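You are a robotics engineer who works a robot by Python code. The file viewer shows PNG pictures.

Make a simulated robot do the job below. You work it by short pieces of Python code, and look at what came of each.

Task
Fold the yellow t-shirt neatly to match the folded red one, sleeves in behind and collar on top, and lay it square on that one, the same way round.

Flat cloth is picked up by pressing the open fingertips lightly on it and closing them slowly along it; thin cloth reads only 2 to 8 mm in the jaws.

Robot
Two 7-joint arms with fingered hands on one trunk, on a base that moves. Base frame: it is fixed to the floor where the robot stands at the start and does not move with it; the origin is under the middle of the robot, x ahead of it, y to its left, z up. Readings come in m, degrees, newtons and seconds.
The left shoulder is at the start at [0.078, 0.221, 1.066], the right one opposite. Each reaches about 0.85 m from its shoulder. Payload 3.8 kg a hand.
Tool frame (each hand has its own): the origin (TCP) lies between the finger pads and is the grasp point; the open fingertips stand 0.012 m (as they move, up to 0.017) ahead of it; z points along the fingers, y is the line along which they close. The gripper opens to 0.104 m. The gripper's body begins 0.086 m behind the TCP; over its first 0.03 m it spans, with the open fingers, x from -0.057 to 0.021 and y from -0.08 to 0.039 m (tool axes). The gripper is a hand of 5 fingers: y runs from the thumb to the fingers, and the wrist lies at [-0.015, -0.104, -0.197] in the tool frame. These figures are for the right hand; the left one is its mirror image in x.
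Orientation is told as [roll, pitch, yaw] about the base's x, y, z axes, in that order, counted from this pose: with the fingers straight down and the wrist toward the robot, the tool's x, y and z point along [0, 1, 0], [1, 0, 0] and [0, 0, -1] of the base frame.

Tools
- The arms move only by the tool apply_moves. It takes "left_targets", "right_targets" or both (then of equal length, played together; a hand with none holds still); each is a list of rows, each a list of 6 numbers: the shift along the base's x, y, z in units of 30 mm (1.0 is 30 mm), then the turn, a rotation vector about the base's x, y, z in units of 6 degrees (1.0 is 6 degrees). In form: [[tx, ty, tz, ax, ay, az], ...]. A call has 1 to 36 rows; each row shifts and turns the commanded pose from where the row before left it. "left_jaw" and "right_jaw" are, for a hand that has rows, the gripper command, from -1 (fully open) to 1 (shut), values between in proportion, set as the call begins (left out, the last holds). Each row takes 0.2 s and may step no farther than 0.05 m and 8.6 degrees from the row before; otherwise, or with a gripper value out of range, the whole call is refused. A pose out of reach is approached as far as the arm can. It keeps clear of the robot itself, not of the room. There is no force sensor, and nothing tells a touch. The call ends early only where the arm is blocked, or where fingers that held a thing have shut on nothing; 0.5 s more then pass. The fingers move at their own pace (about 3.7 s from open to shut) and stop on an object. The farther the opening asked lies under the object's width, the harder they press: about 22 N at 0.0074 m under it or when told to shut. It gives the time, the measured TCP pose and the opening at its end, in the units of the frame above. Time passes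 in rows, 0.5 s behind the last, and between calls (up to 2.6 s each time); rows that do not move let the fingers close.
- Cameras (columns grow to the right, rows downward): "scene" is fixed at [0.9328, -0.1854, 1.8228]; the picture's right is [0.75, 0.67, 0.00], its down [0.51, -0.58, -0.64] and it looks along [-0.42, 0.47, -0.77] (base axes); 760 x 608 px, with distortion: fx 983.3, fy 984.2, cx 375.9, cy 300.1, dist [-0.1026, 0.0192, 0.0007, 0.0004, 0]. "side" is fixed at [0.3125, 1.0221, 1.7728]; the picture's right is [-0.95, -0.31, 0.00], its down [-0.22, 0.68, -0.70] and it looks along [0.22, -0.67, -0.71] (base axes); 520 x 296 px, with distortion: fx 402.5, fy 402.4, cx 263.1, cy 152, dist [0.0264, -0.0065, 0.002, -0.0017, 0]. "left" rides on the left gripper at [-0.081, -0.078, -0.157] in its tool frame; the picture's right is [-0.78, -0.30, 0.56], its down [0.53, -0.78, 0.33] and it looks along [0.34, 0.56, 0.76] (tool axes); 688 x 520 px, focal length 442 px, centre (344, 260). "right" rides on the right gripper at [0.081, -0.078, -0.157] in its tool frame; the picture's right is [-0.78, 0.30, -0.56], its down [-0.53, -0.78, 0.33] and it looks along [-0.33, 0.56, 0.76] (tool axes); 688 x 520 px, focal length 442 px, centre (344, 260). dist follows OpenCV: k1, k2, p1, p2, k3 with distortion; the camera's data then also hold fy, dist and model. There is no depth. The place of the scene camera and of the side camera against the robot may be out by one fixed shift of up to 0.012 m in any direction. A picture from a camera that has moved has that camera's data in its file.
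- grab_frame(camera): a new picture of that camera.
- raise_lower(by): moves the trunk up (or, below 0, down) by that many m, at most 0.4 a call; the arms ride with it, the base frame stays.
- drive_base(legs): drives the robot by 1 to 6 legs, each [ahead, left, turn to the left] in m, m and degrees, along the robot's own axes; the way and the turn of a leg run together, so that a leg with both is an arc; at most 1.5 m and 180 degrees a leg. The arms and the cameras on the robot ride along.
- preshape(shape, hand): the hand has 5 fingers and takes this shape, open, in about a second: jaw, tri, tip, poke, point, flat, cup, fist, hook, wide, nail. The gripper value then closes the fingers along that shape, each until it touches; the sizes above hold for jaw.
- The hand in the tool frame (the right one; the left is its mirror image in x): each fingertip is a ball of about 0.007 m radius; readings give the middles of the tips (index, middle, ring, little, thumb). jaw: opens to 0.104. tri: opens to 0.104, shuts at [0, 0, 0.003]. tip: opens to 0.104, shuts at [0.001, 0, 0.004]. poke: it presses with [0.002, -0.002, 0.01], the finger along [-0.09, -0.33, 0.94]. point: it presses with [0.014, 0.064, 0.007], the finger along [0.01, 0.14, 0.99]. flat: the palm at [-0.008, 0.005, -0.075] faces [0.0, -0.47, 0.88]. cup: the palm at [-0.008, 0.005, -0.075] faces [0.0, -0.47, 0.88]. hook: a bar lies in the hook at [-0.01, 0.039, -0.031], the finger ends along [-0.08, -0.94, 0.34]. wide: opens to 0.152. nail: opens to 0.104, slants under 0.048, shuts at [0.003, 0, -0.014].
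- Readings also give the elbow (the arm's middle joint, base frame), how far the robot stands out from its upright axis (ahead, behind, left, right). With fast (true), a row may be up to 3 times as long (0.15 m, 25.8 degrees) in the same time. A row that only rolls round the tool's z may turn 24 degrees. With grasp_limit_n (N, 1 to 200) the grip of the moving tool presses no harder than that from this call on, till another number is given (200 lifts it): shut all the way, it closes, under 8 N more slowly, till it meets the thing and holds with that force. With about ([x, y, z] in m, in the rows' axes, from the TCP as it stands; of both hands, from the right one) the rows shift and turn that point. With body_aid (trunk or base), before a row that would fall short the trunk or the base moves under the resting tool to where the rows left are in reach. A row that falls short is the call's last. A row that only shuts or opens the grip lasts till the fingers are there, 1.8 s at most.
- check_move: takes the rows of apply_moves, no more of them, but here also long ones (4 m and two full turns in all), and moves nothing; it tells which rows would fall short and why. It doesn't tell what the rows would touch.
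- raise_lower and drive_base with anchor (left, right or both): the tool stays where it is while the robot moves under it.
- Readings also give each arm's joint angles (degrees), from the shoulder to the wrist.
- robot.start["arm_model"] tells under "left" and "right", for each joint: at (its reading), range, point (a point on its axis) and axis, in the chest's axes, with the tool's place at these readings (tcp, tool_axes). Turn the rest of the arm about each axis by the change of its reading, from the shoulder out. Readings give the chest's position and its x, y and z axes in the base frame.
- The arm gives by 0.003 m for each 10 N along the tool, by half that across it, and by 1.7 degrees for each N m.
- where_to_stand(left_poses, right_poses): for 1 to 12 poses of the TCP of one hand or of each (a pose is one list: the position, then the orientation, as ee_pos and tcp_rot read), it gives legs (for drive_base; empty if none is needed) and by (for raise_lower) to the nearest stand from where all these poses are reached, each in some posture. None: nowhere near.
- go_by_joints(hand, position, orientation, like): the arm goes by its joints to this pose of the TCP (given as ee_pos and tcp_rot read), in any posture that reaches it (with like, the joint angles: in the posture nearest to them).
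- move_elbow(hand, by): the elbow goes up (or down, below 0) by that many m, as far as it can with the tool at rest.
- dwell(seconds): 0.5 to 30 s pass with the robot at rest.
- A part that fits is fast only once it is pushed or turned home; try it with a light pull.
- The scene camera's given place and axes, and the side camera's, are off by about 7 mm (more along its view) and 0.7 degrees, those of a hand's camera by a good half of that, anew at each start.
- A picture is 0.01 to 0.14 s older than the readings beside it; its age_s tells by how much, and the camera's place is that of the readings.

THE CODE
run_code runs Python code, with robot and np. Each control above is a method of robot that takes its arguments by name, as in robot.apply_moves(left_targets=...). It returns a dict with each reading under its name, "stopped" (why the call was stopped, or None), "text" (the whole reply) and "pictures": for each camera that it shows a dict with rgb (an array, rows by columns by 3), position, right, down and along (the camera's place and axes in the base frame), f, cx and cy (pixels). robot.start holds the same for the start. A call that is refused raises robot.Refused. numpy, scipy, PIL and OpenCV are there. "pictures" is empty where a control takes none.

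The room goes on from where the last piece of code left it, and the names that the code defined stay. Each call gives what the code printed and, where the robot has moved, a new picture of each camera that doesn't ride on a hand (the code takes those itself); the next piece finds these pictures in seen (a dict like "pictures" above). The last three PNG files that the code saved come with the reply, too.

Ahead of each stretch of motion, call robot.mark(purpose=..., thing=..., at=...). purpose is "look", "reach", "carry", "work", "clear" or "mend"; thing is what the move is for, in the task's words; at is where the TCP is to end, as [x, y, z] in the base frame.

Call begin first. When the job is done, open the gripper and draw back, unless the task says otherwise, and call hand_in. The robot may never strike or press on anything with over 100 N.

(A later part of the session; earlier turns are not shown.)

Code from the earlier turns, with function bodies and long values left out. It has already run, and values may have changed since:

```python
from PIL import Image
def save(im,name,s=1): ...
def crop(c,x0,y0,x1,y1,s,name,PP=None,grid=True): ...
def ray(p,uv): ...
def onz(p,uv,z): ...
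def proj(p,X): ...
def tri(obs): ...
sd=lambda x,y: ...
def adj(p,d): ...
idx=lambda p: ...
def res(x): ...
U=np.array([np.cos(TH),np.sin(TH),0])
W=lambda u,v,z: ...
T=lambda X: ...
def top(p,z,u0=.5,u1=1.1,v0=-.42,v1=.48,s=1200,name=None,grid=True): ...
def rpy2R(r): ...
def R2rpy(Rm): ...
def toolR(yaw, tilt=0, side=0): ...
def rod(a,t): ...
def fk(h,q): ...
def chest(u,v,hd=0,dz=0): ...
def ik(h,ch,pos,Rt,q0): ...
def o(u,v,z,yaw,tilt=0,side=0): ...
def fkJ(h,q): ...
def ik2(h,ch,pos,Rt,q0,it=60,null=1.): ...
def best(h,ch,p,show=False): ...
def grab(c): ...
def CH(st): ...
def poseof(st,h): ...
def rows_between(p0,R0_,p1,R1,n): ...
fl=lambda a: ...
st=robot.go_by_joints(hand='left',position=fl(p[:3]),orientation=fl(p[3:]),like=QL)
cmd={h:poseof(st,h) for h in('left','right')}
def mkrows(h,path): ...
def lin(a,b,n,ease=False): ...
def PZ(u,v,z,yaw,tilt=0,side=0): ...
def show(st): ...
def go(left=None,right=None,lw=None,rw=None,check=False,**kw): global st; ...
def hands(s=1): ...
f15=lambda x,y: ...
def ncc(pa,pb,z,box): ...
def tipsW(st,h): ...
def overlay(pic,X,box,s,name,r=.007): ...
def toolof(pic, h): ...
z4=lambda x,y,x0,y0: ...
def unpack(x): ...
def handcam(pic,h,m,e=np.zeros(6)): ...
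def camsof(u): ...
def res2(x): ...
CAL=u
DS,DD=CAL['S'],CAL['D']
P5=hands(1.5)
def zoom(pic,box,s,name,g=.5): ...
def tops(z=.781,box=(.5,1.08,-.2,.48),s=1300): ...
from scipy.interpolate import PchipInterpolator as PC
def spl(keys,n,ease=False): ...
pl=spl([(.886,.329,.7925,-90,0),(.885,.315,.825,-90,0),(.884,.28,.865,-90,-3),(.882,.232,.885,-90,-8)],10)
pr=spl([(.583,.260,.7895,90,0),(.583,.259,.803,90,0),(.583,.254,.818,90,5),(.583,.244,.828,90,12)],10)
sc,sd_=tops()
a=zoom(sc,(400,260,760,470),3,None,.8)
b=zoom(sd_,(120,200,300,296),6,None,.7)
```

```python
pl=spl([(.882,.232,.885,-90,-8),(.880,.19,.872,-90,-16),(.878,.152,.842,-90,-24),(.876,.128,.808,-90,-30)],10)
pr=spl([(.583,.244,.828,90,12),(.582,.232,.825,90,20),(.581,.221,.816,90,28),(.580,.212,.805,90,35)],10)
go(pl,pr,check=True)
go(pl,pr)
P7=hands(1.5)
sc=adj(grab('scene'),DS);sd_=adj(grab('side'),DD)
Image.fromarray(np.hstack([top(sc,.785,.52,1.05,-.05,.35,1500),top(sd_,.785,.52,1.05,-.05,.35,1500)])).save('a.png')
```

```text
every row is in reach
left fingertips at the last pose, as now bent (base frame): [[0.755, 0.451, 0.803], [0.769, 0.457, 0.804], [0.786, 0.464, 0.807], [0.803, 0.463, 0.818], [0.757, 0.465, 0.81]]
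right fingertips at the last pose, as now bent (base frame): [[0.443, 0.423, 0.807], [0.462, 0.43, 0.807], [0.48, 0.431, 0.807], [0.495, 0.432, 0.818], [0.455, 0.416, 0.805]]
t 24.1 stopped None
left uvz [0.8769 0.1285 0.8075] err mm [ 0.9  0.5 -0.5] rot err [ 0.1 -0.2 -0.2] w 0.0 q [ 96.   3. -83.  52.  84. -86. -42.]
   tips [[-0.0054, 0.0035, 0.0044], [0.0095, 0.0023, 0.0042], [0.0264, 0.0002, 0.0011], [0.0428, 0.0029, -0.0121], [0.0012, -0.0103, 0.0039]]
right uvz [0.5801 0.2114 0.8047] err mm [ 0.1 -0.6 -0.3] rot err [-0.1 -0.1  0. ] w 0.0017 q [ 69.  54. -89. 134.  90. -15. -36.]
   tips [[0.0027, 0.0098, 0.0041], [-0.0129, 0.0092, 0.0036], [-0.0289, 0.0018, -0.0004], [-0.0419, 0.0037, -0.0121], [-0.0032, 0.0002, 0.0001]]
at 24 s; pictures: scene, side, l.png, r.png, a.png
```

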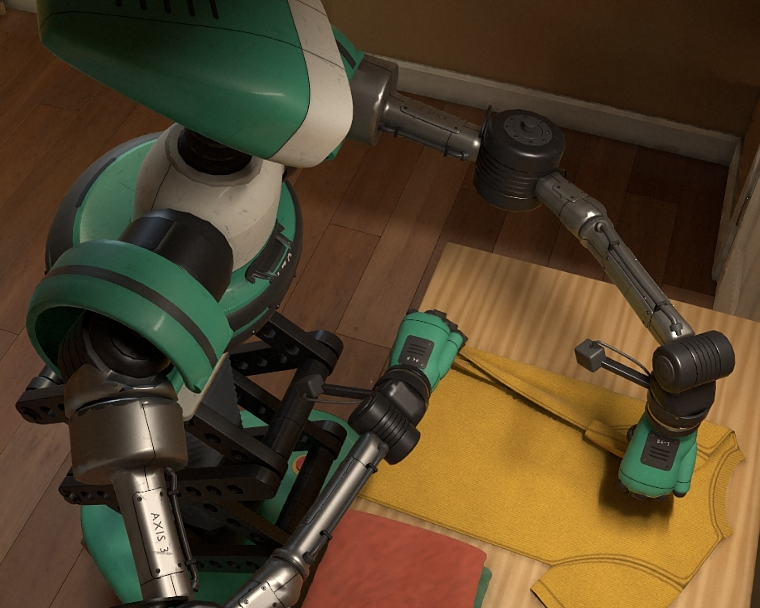

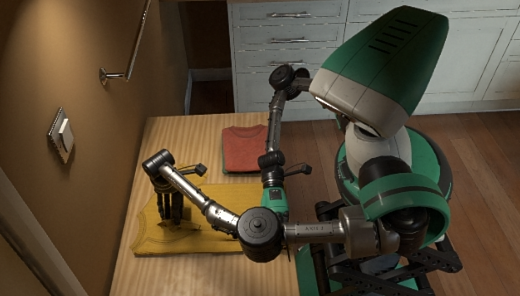

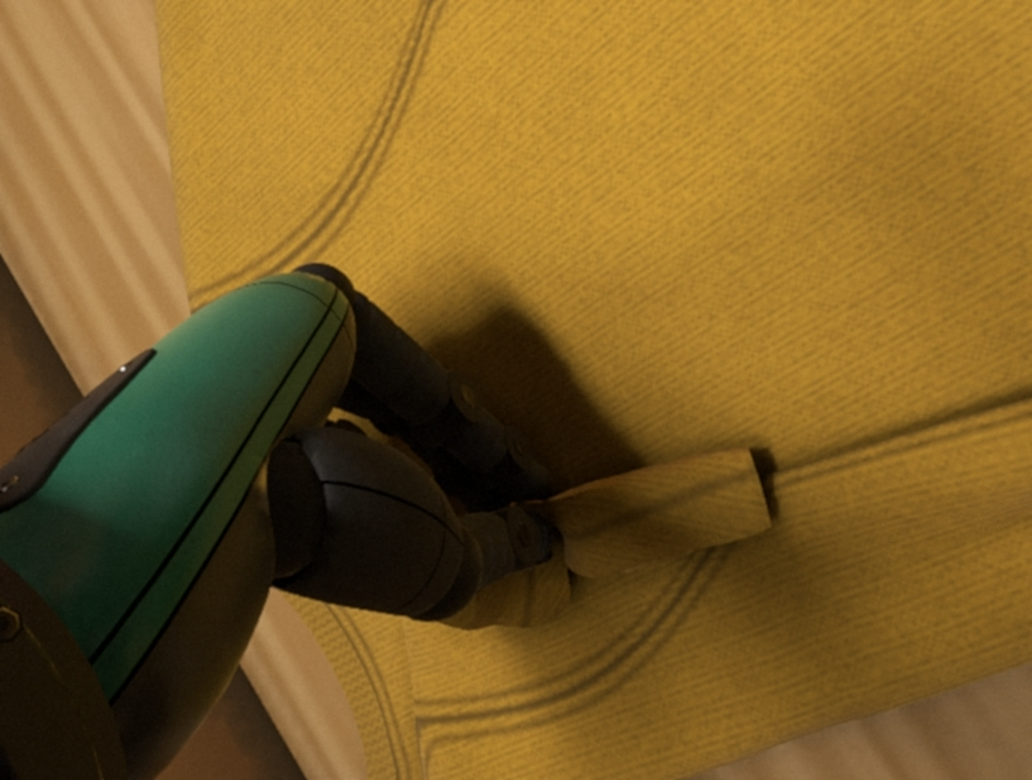

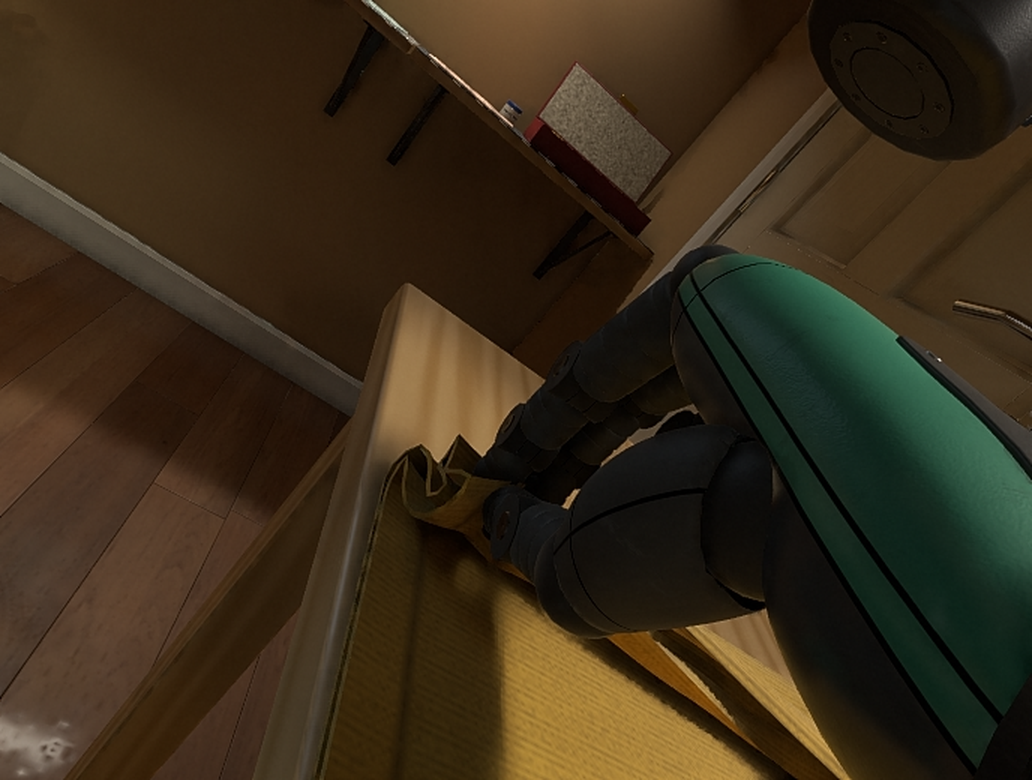

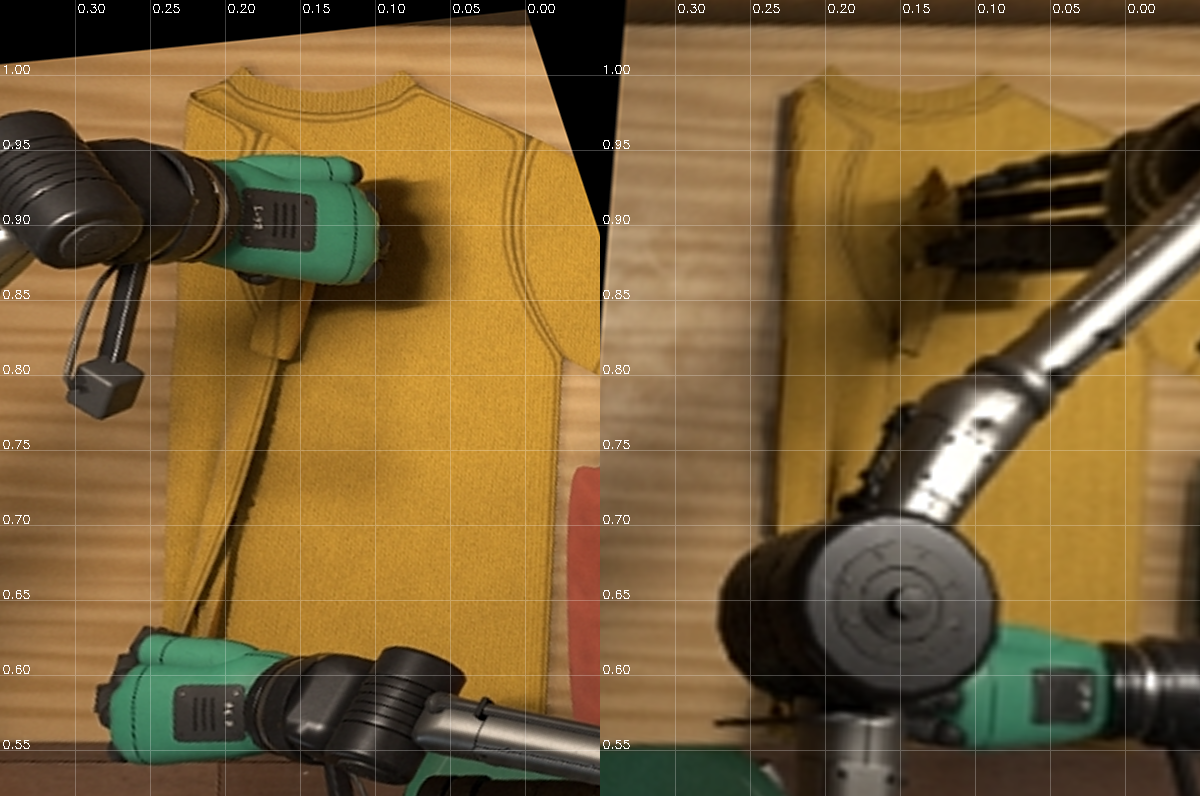

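```python
robot.mark(purpose="clear",thing="yellow t-shirt, let go of left side and brush its edge flat",at=fl(W(.876,.05,.81)))
pl=spl([(.876,.128,.808,-90,-30),(.876,.113,.808,-90,-18),(.876,.097,.807,-90,-7),(.876,.075,.806,-90,0),(.876,.05,.808,-90,0)],15)
pr=spl([(.580,.212,.805,90,35),(.580,.198,.805,90,23),(.580,.183,.804,90,12),(.580,.162,.803,90,5),(.580,.14,.804,90,0)],15)
go(pl,pr,lw=.045,rw=.045)
P8=hands(1.5)
def two(z=.785,box=(.52,1.05,-.05,.35),s=1500,name='a.png'):
    sc=adj(grab('scene'),DS);sd_=adj(grab('side'),DD)
    Image.fromarray(np.hstack([top(sc,z,*box,s),top(sd_,z,*box,s)])).save(name);return sc,sd_
sc,sd_=two()
```

```text
t 27.9 stopped None
left uvz [0.8765 0.05   0.8076] err mm [ 0.5 -0.  -0.4] rot err [-0.   0.1 -0.1] w 0.0454 q [ 87.   7. -71.  56.  94. -69. -49.]
   tips [[-0.0063, 0.0288, 0.0041], [0.0109, 0.0293, 0.0041], [0.0281, 0.0297, -0.0001], [0.0417, 0.0314, -0.0113], [-0.0004, -0.0311, 0.0029]]
right uvz [0.58   0.1392 0.8037] err mm [ 0.  -0.8 -0.3] rot err [ 0.  -0.1  0.1] w 0.0452 q [ 86.  51. -87. 139.  75. -54.  -2.]
   tips [[0.0062, 0.0303, 0.004], [-0.0113, 0.0298, 0.0041], [-0.0281, 0.0294, -0.0007], [-0.0432, 0.0323, -0.0127], [0.0003, -0.031, 0.003]]
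at 28 s; pictures: scene, side, l.png, r.png, a.png
```

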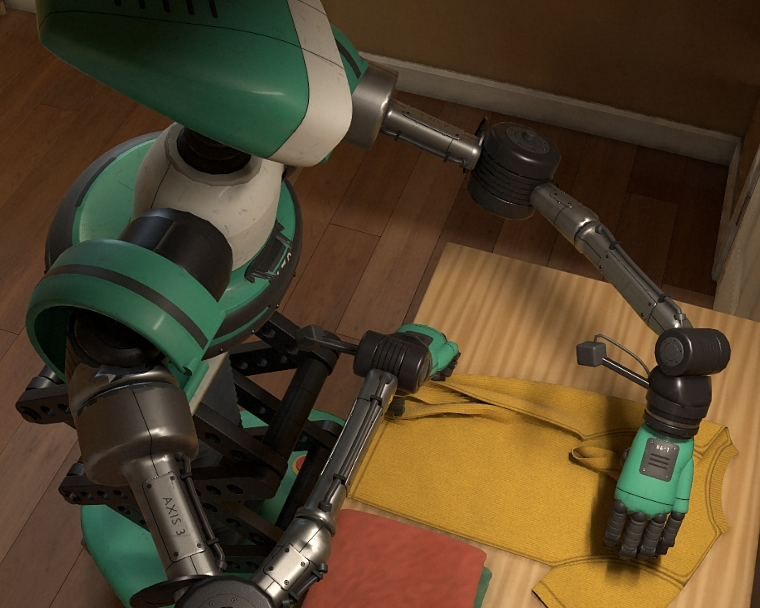

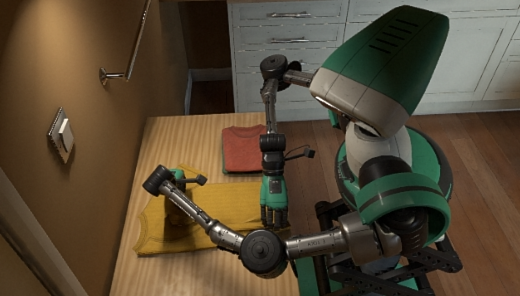

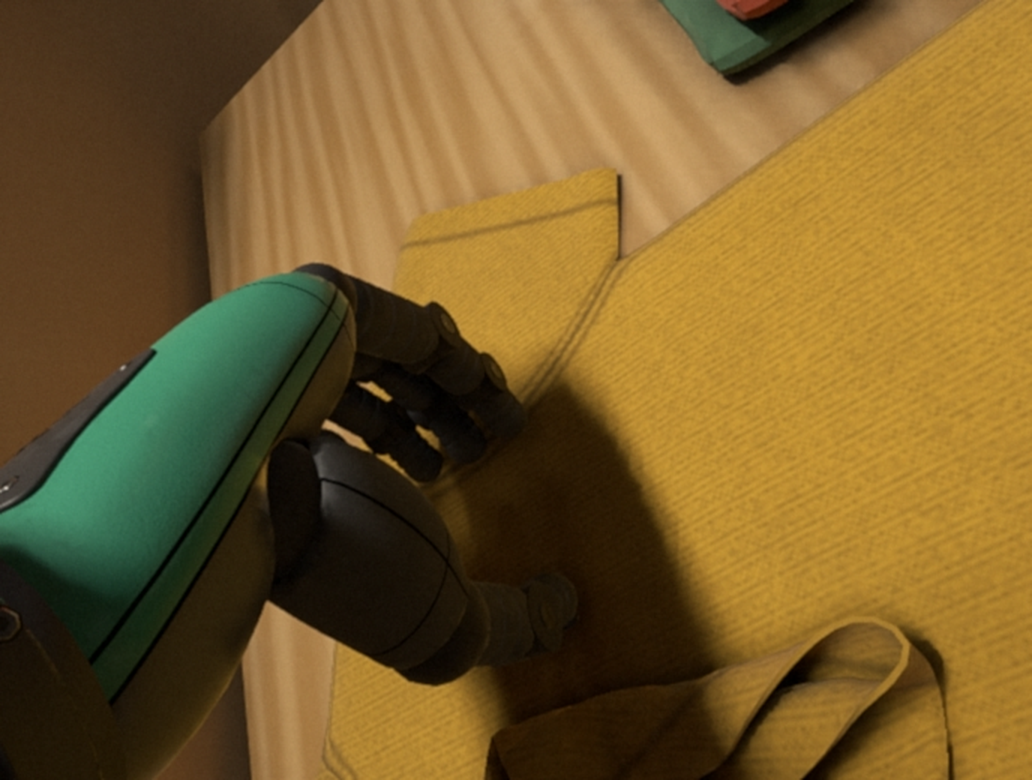

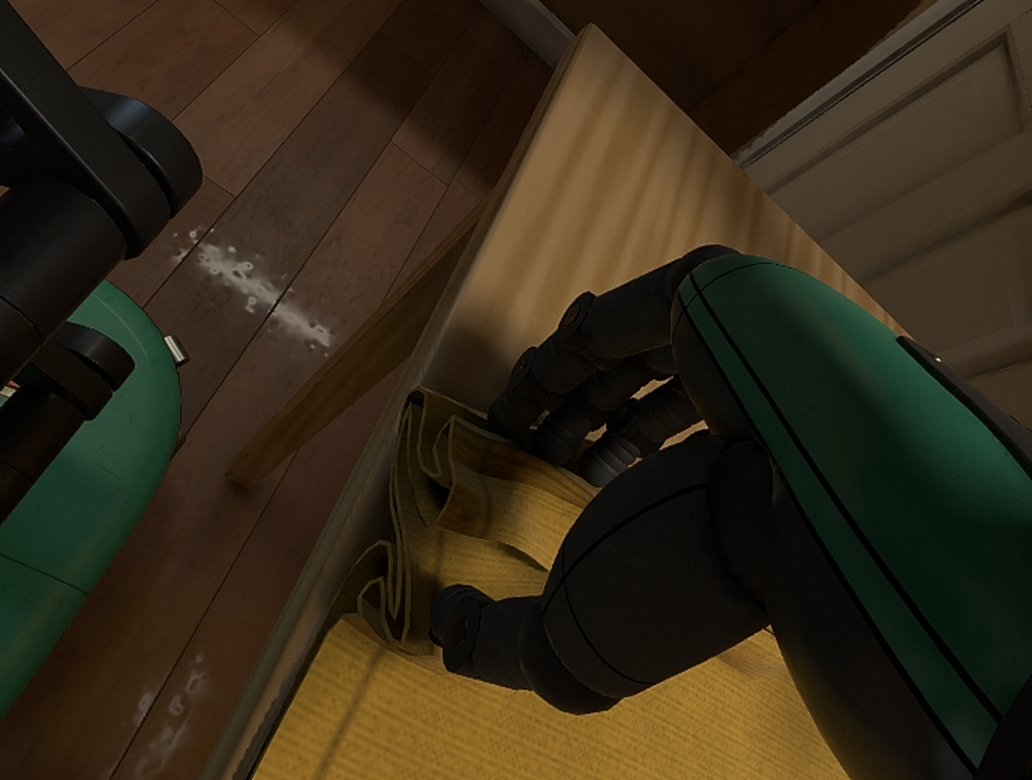

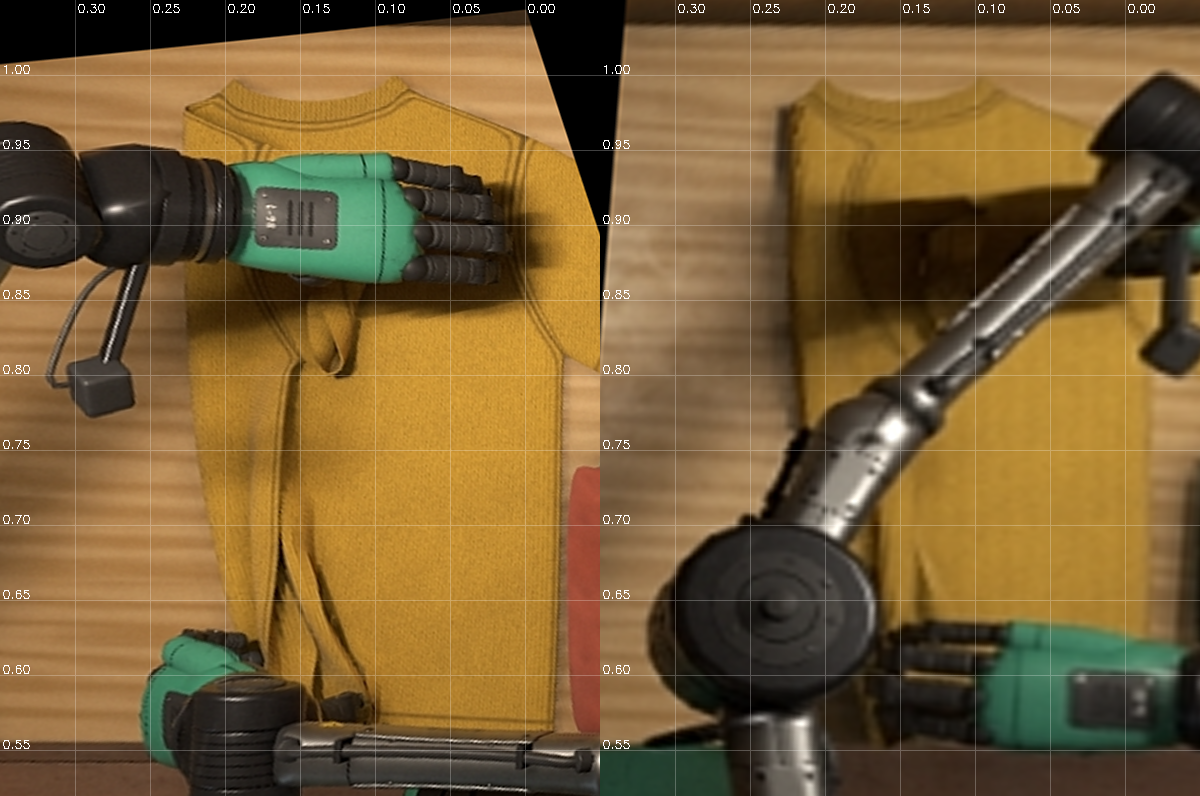

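```python
zoom(P8['right'],(190,220,420,490),4,'a.png',.5)
zoom(sc,(360,340,660,500),4,'b.png',.8)
zoom(P8['left'],(290,370,688,520),3,'c.png',.6);
```

```text
at 28 s; pictures: a.png, b.png, c.png
```

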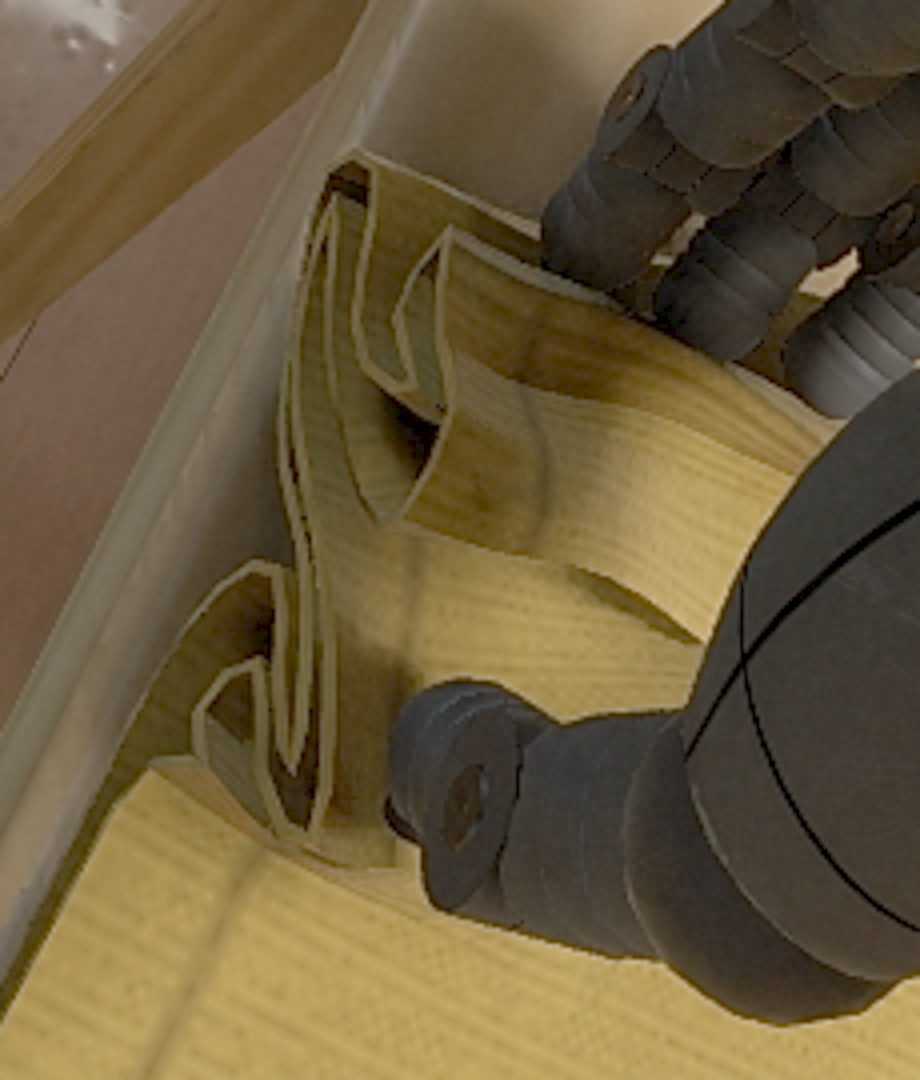

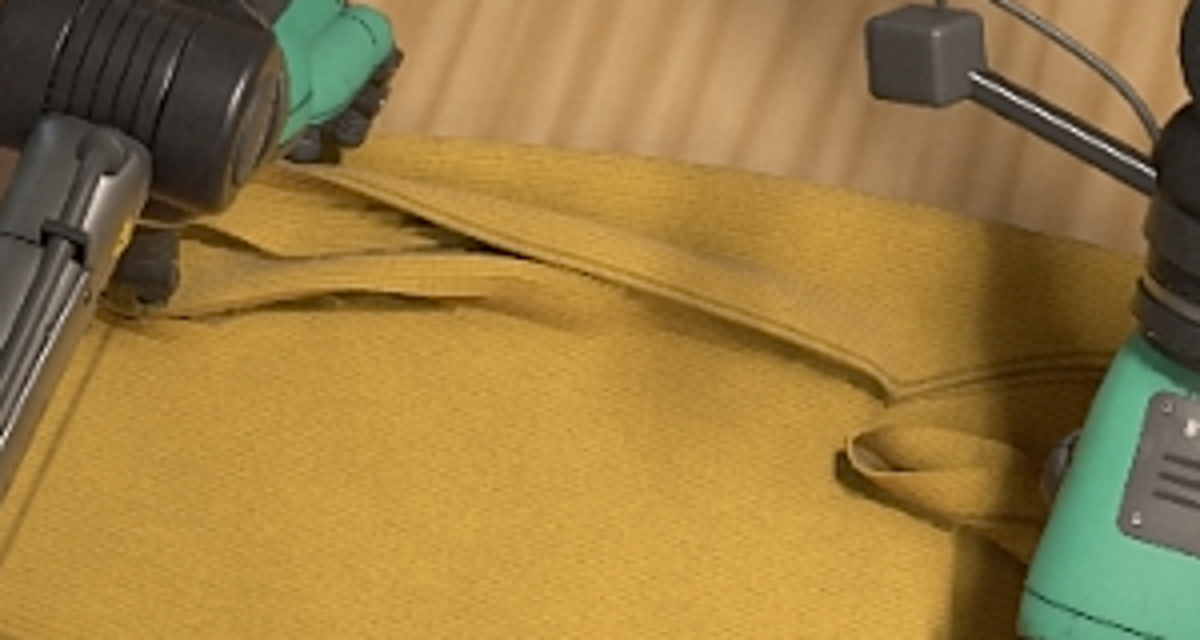

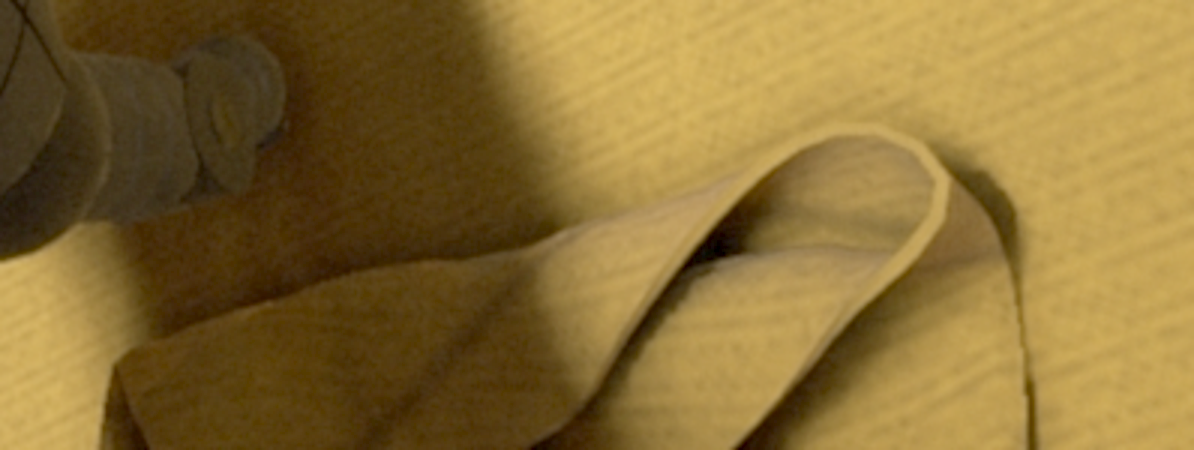

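```python
def hc(pic,h): return handcam(pic,h,CAL[h])   # in that hand's own reckoning
def onu(p,uv,u0):
    o_,v=ray(p,uv);return o_+v*(u0-o_@U)/(v@U)
pr_=hc(P8['right'],'right')
zz=lambda x,y:z4(x,y,190,220)
for nm_,xy in [('bottom ply far',(280,420)),('bottom near fold',(305,240)),('body low ply',(100,780)),('body low ply2',(10,960)),('table edge',(290,250))]:
    print(nm_,T(onz(pr_,zz(*xy),.782)).round(4))
for u0 in(.55,.556):
  print(u0)
  for nm_,xy in [('fold top',(355,152)),('fold out',(325,185)),('flap dip',(358,340)),('inner curl',(408,388)),('edge seam',(448,232)),('curl outer',(402,520)),('curl mid',(448,410)),('pleat top',(312,840)),('pleat mid',(328,650)),('pleat under',(258,565)),('pleat2',(155,765))]:
    print('  ',nm_,T(onu(pr_,zz(*xy),u0)).round(4))
print([T(x).round(4) for x in tipsW(st,'right')])
top(pr_,.79,.52,.70,.03,.26,4000,'a.png');
```

```text
bottom ply far [0.5551 0.1383 0.782 ]
bottom near fold [0.5488 0.1587 0.782 ]
body low ply [0.5539 0.0975 0.782 ]
body low ply2 [0.5534 0.0806 0.782 ]
table edge [0.5478 0.1566 0.782 ]
0.55
   fold top [0.55   0.1732 0.7805]
   fold out [0.55   0.1706 0.7745]
   flap dip [0.55   0.1364 0.8116]
   inner curl [0.55   0.126  0.8295]
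   edge seam [0.55   0.1448 0.8231]
   curl outer [0.55   0.1115 0.8394]
   curl mid [0.55   0.1211 0.8397]
   pleat top [0.55   0.0871 0.8458]
   pleat mid [0.55   0.1016 0.8355]
   pleat under [0.55   0.1128 0.8118]
   pleat2 [0.55   0.0951 0.8085]
0.556
   fold top [0.556  0.1874 0.7577]
   fold out [0.556  0.1845 0.751 ]
   flap dip [0.556  0.1459 0.7928]
   inner curl [0.556  0.1342 0.813 ]
   edge seam [0.556  0.1554 0.8058]
   curl outer [0.556  0.1178 0.8242]
   curl mid [0.556  0.1286 0.8246]
   pleat top [0.556  0.0902 0.8314]
   pleat mid [0.556  0.1066 0.8198]
   pleat under [0.556  0.1193 0.7931]
   pleat2 [0.556  0.0993 0.7893]
[array([0.5738, 0.1695, 0.7997]), array([0.5913, 0.169 , 0.7996]), array([0.6081, 0.1687, 0.8044]), array([0.6232, 0.1716, 0.8165]), array([0.5798, 0.1082, 0.8007])]
at 28 s; pictures: a.png
```

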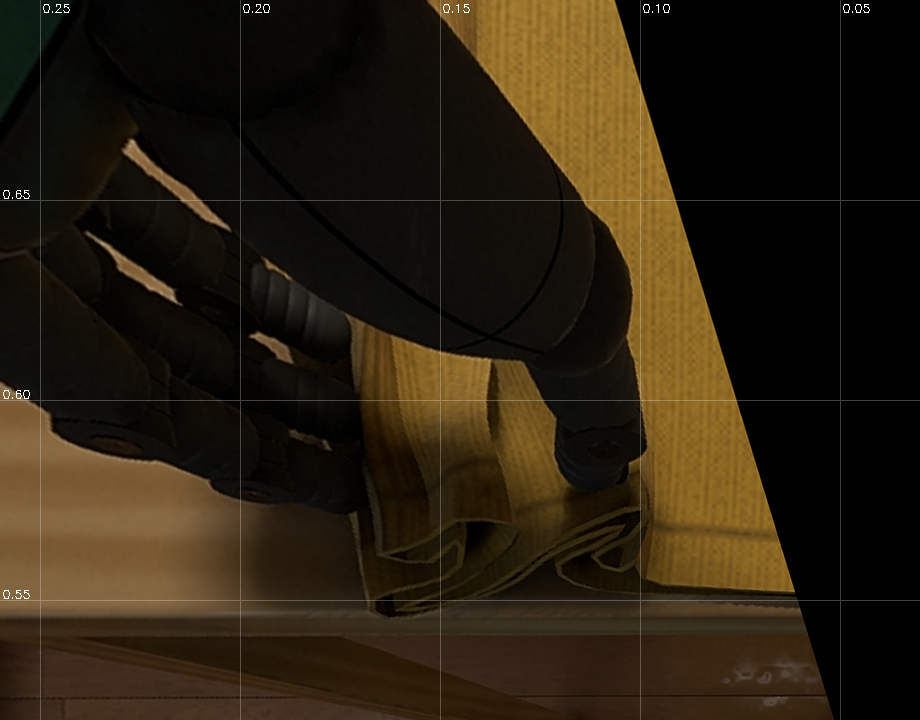

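```python
robot.mark(purpose="mend",thing="yellow t-shirt, pleat at the hem and turned-back cuff",at=fl(W(.58,.162,.803)))
pl=spl([(.876,.05,.808,-90,0),(.877,.062,.832,-90,0),(.879,.10,.842,-90,0),(.88,.135,.838,-90,0)],11)
pr=[PZ(.580,.14+.022*min(1,i/8),.804-.001*min(1,i/8),90) for i in range(1,12)]
go(pl,pr,rw=0)
P9=hands(1.5)
sc,sd_=two()
```

```text
t 30.5 stopped None
left uvz [0.8803 0.1354 0.8375] err mm [ 0.3  0.4 -0.5] rot err [ 0.   0.  -0.1] w 0.0454 q [ 88.  20. -68.  66.  98. -74. -51.]
   tips [[-0.0063, 0.0288, 0.0041], [0.0109, 0.0293, 0.0041], [0.0281, 0.0297, -0.0001], [0.0417, 0.0314, -0.0113], [-0.0004, -0.0311, 0.0029]]
right uvz [0.5794 0.162  0.8031] err mm [-0.6  0.   0.1] rot err [ 0.  -0.1  0.1] w 0.0 q [ 87.  45. -88. 137.  73. -55.   2.]
   tips [[0.0076, 0.0041, 0.0037], [-0.0111, 0.0014, 0.0041], [-0.0285, -0.0004, 0.0003], [-0.043, 0.0026, -0.0124], [-0.0001, -0.0089, 0.0029]]
at 31 s; pictures: scene, side, l.png, r.png, a.png
```

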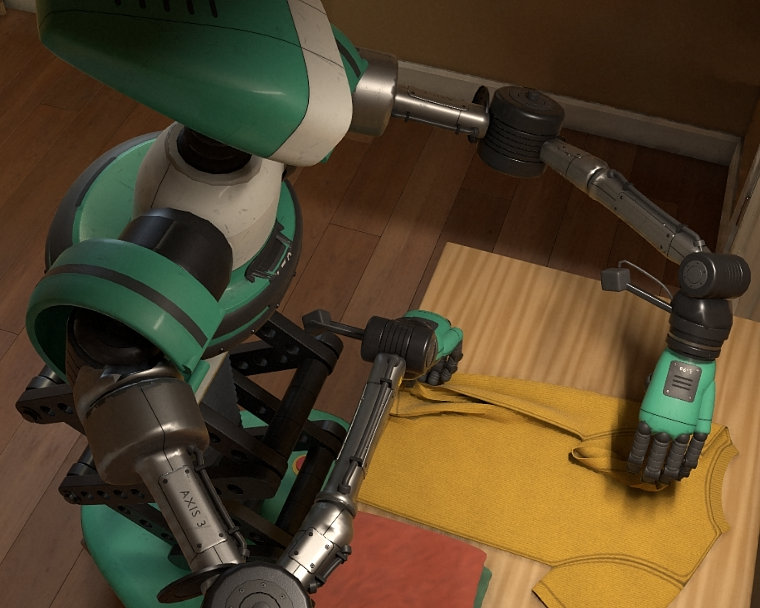

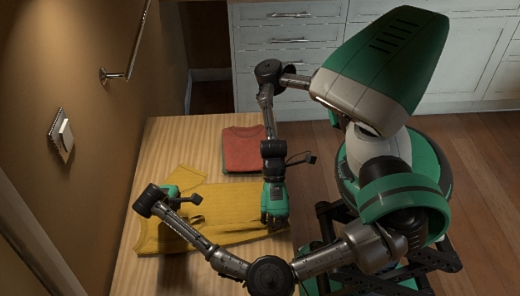

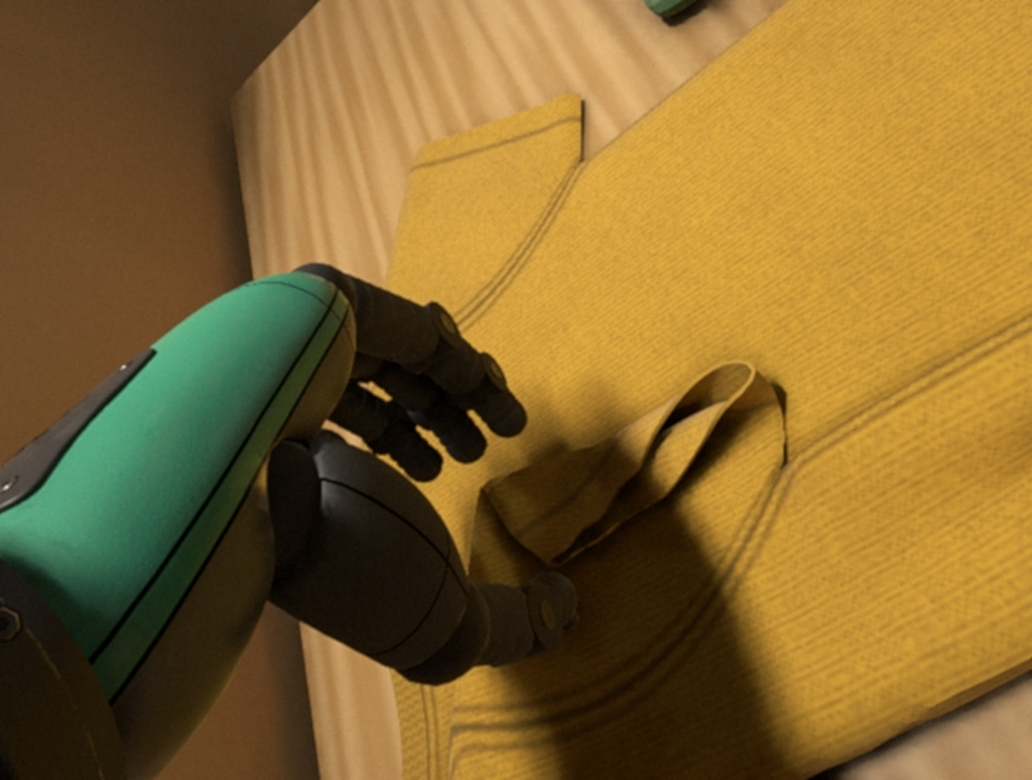

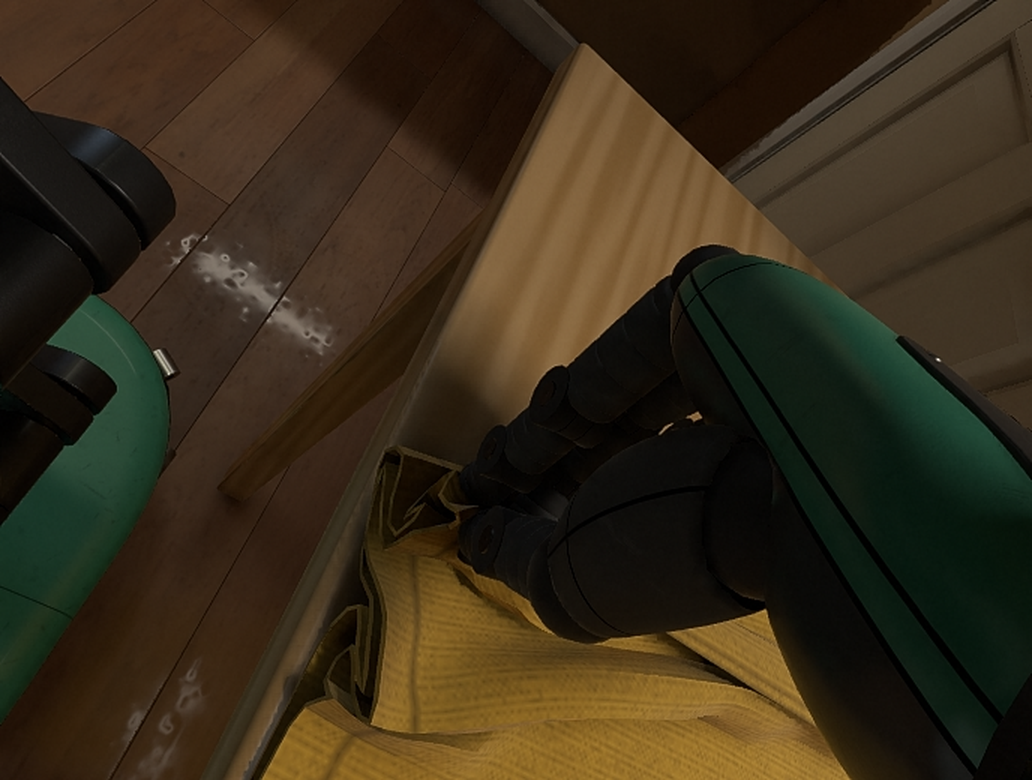

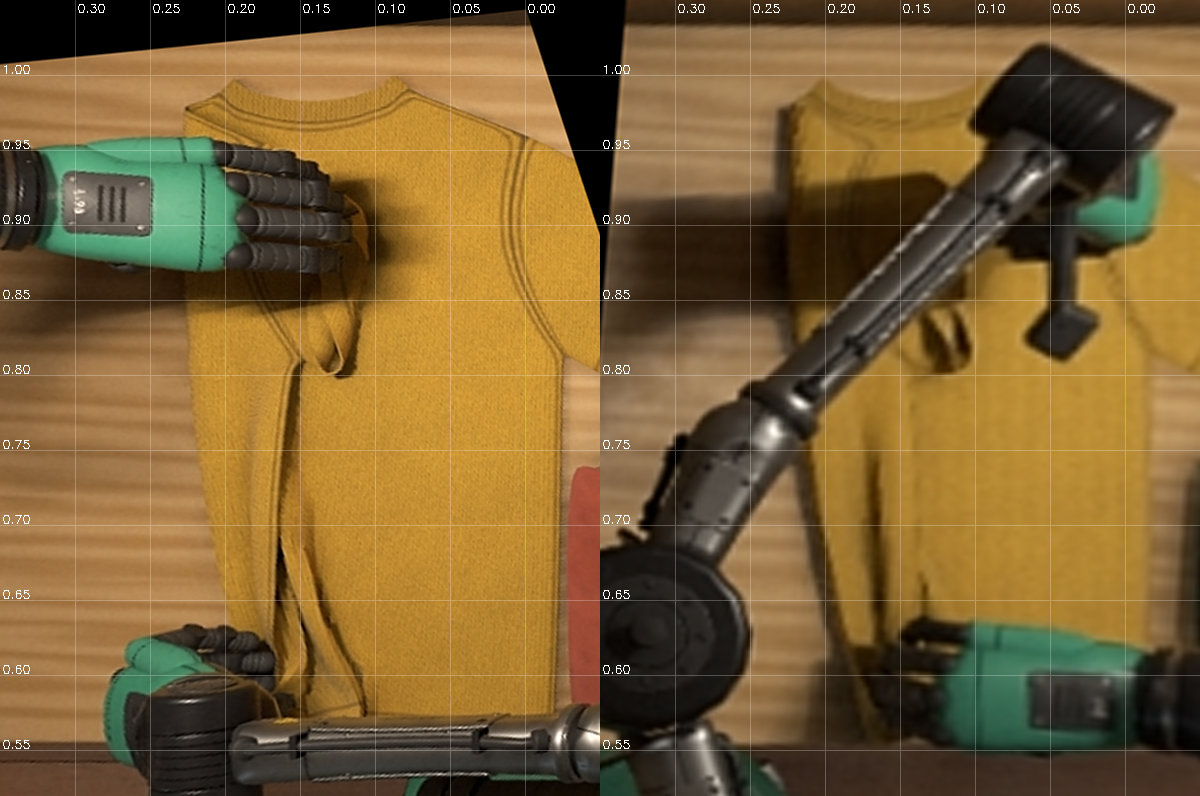

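```python
zoom(P9['right'],(190,250,420,510),4,'a.png',.42)
pl_=hc(P9['left'],'left');pl8=hc(P8['left'],'left')
top(pl_,.79,.77,.99,.03,.25,4000,'b.png')
sc=adj(grab('scene'),DS)
print('bend upper',tri([(pl_,f15(484,489)),(pl8,f15(493,735))]), T(tri([(pl_,f15(484,489)),(pl8,f15(493,735))])[0]))
print('loop',T(tri([(pl_,f15(746,364)),(pl8,f15(880,622)),(sc,(571.5,452.5))])[0]))
for z in(.785,.795,.805): print(T(onz(pl_,f15(556,562),z)).round(4))
```

```text
bend upper (array([0.8029, 0.4434, 0.7973]), [0.0002, 0.0002]) [0.91146471 0.10239166 0.7973    ]
loop [0.80429655 0.11647518 0.8014    ]
[0.899  0.1371 0.785 ]
[0.8942 0.1408 0.795 ]
[0.8894 0.1445 0.805 ]
at 34 s; pictures: a.png, b.png
```

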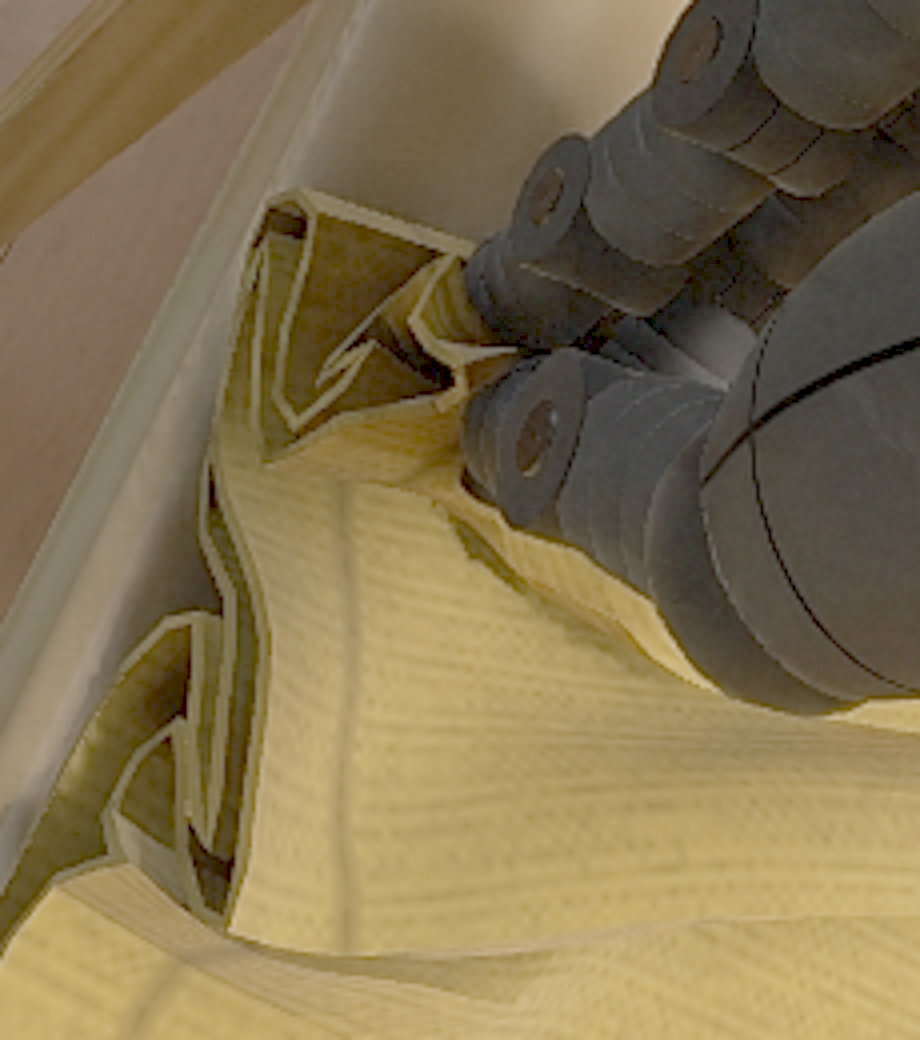

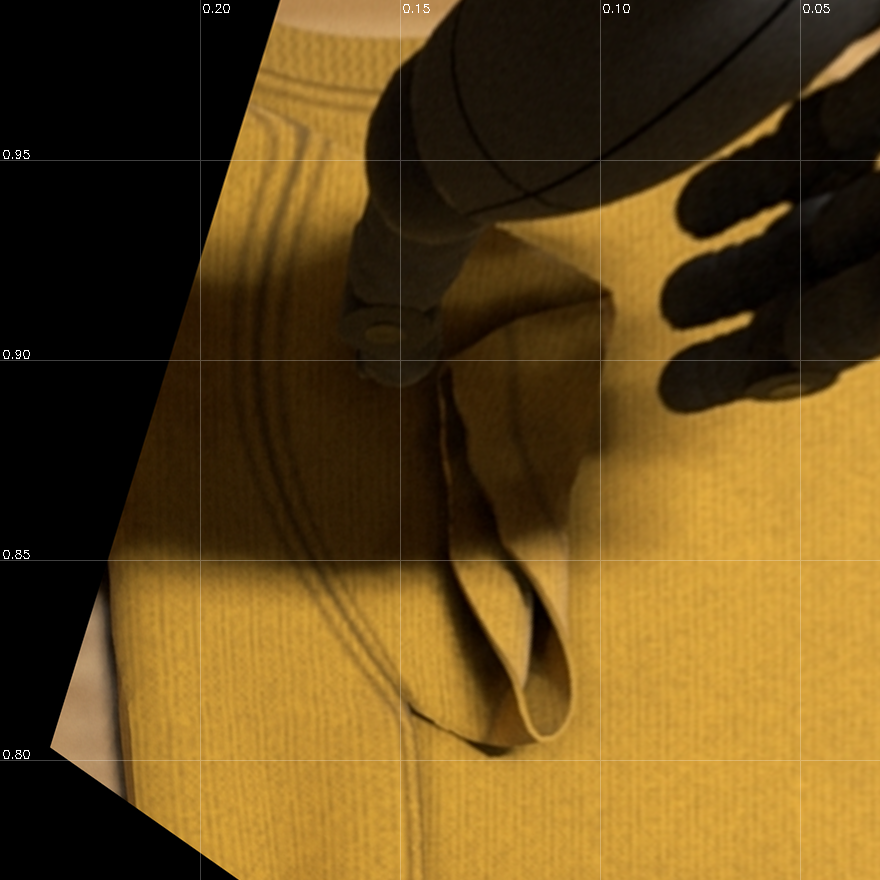

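```python
robot.mark(purpose="mend",thing="yellow t-shirt, draw the pleat out of the hem",at=fl(W(.583,.226,.794)))
pl=lin(cmd['left'],PZ(.885,.135,.799,-90),7,True);pl+= [pl[-1]]*11
pr=lin(cmd['right'],PZ(.580,.162,.794,90),7,True);pr+=lin(pr[-1],PZ(.583,.226,.794,90),11,True)
go(pl,pr,lw=.021)
P10=hands(1.5)
sc,sd_=two()
```

```text
t 38.0 stopped None
left uvz [0.8847 0.1356 0.8001] err mm [-0.3  0.6  1.1] rot err [ 0.  -0.1 -0.1] w 0.0223 q [ 84.  19. -68.  63.  96. -72. -54.]
   tips [[-0.006, 0.0186, 0.0035], [0.0106, 0.0183, 0.0035], [0.0275, 0.0181, 0.0001], [0.0429, 0.0202, -0.0114], [-0.0003, -0.0181, 0.0028]]
right uvz [0.5825 0.225  0.7966] err mm [-0.5 -1.   2.6] rot err [-0.1 -0.1  0.1] w 0.0 q [ 86.  31. -89. 129.  68. -56.   9.]
   tips [[0.0076, 0.0041, 0.0037], [-0.0111, 0.0014, 0.0041], [-0.0285, -0.0004, 0.0003], [-0.043, 0.0026, -0.0124], [0.0002, -0.0076, 0.0027]]
at 38 s; pictures: scene, side, l.png, r.png, a.png
```

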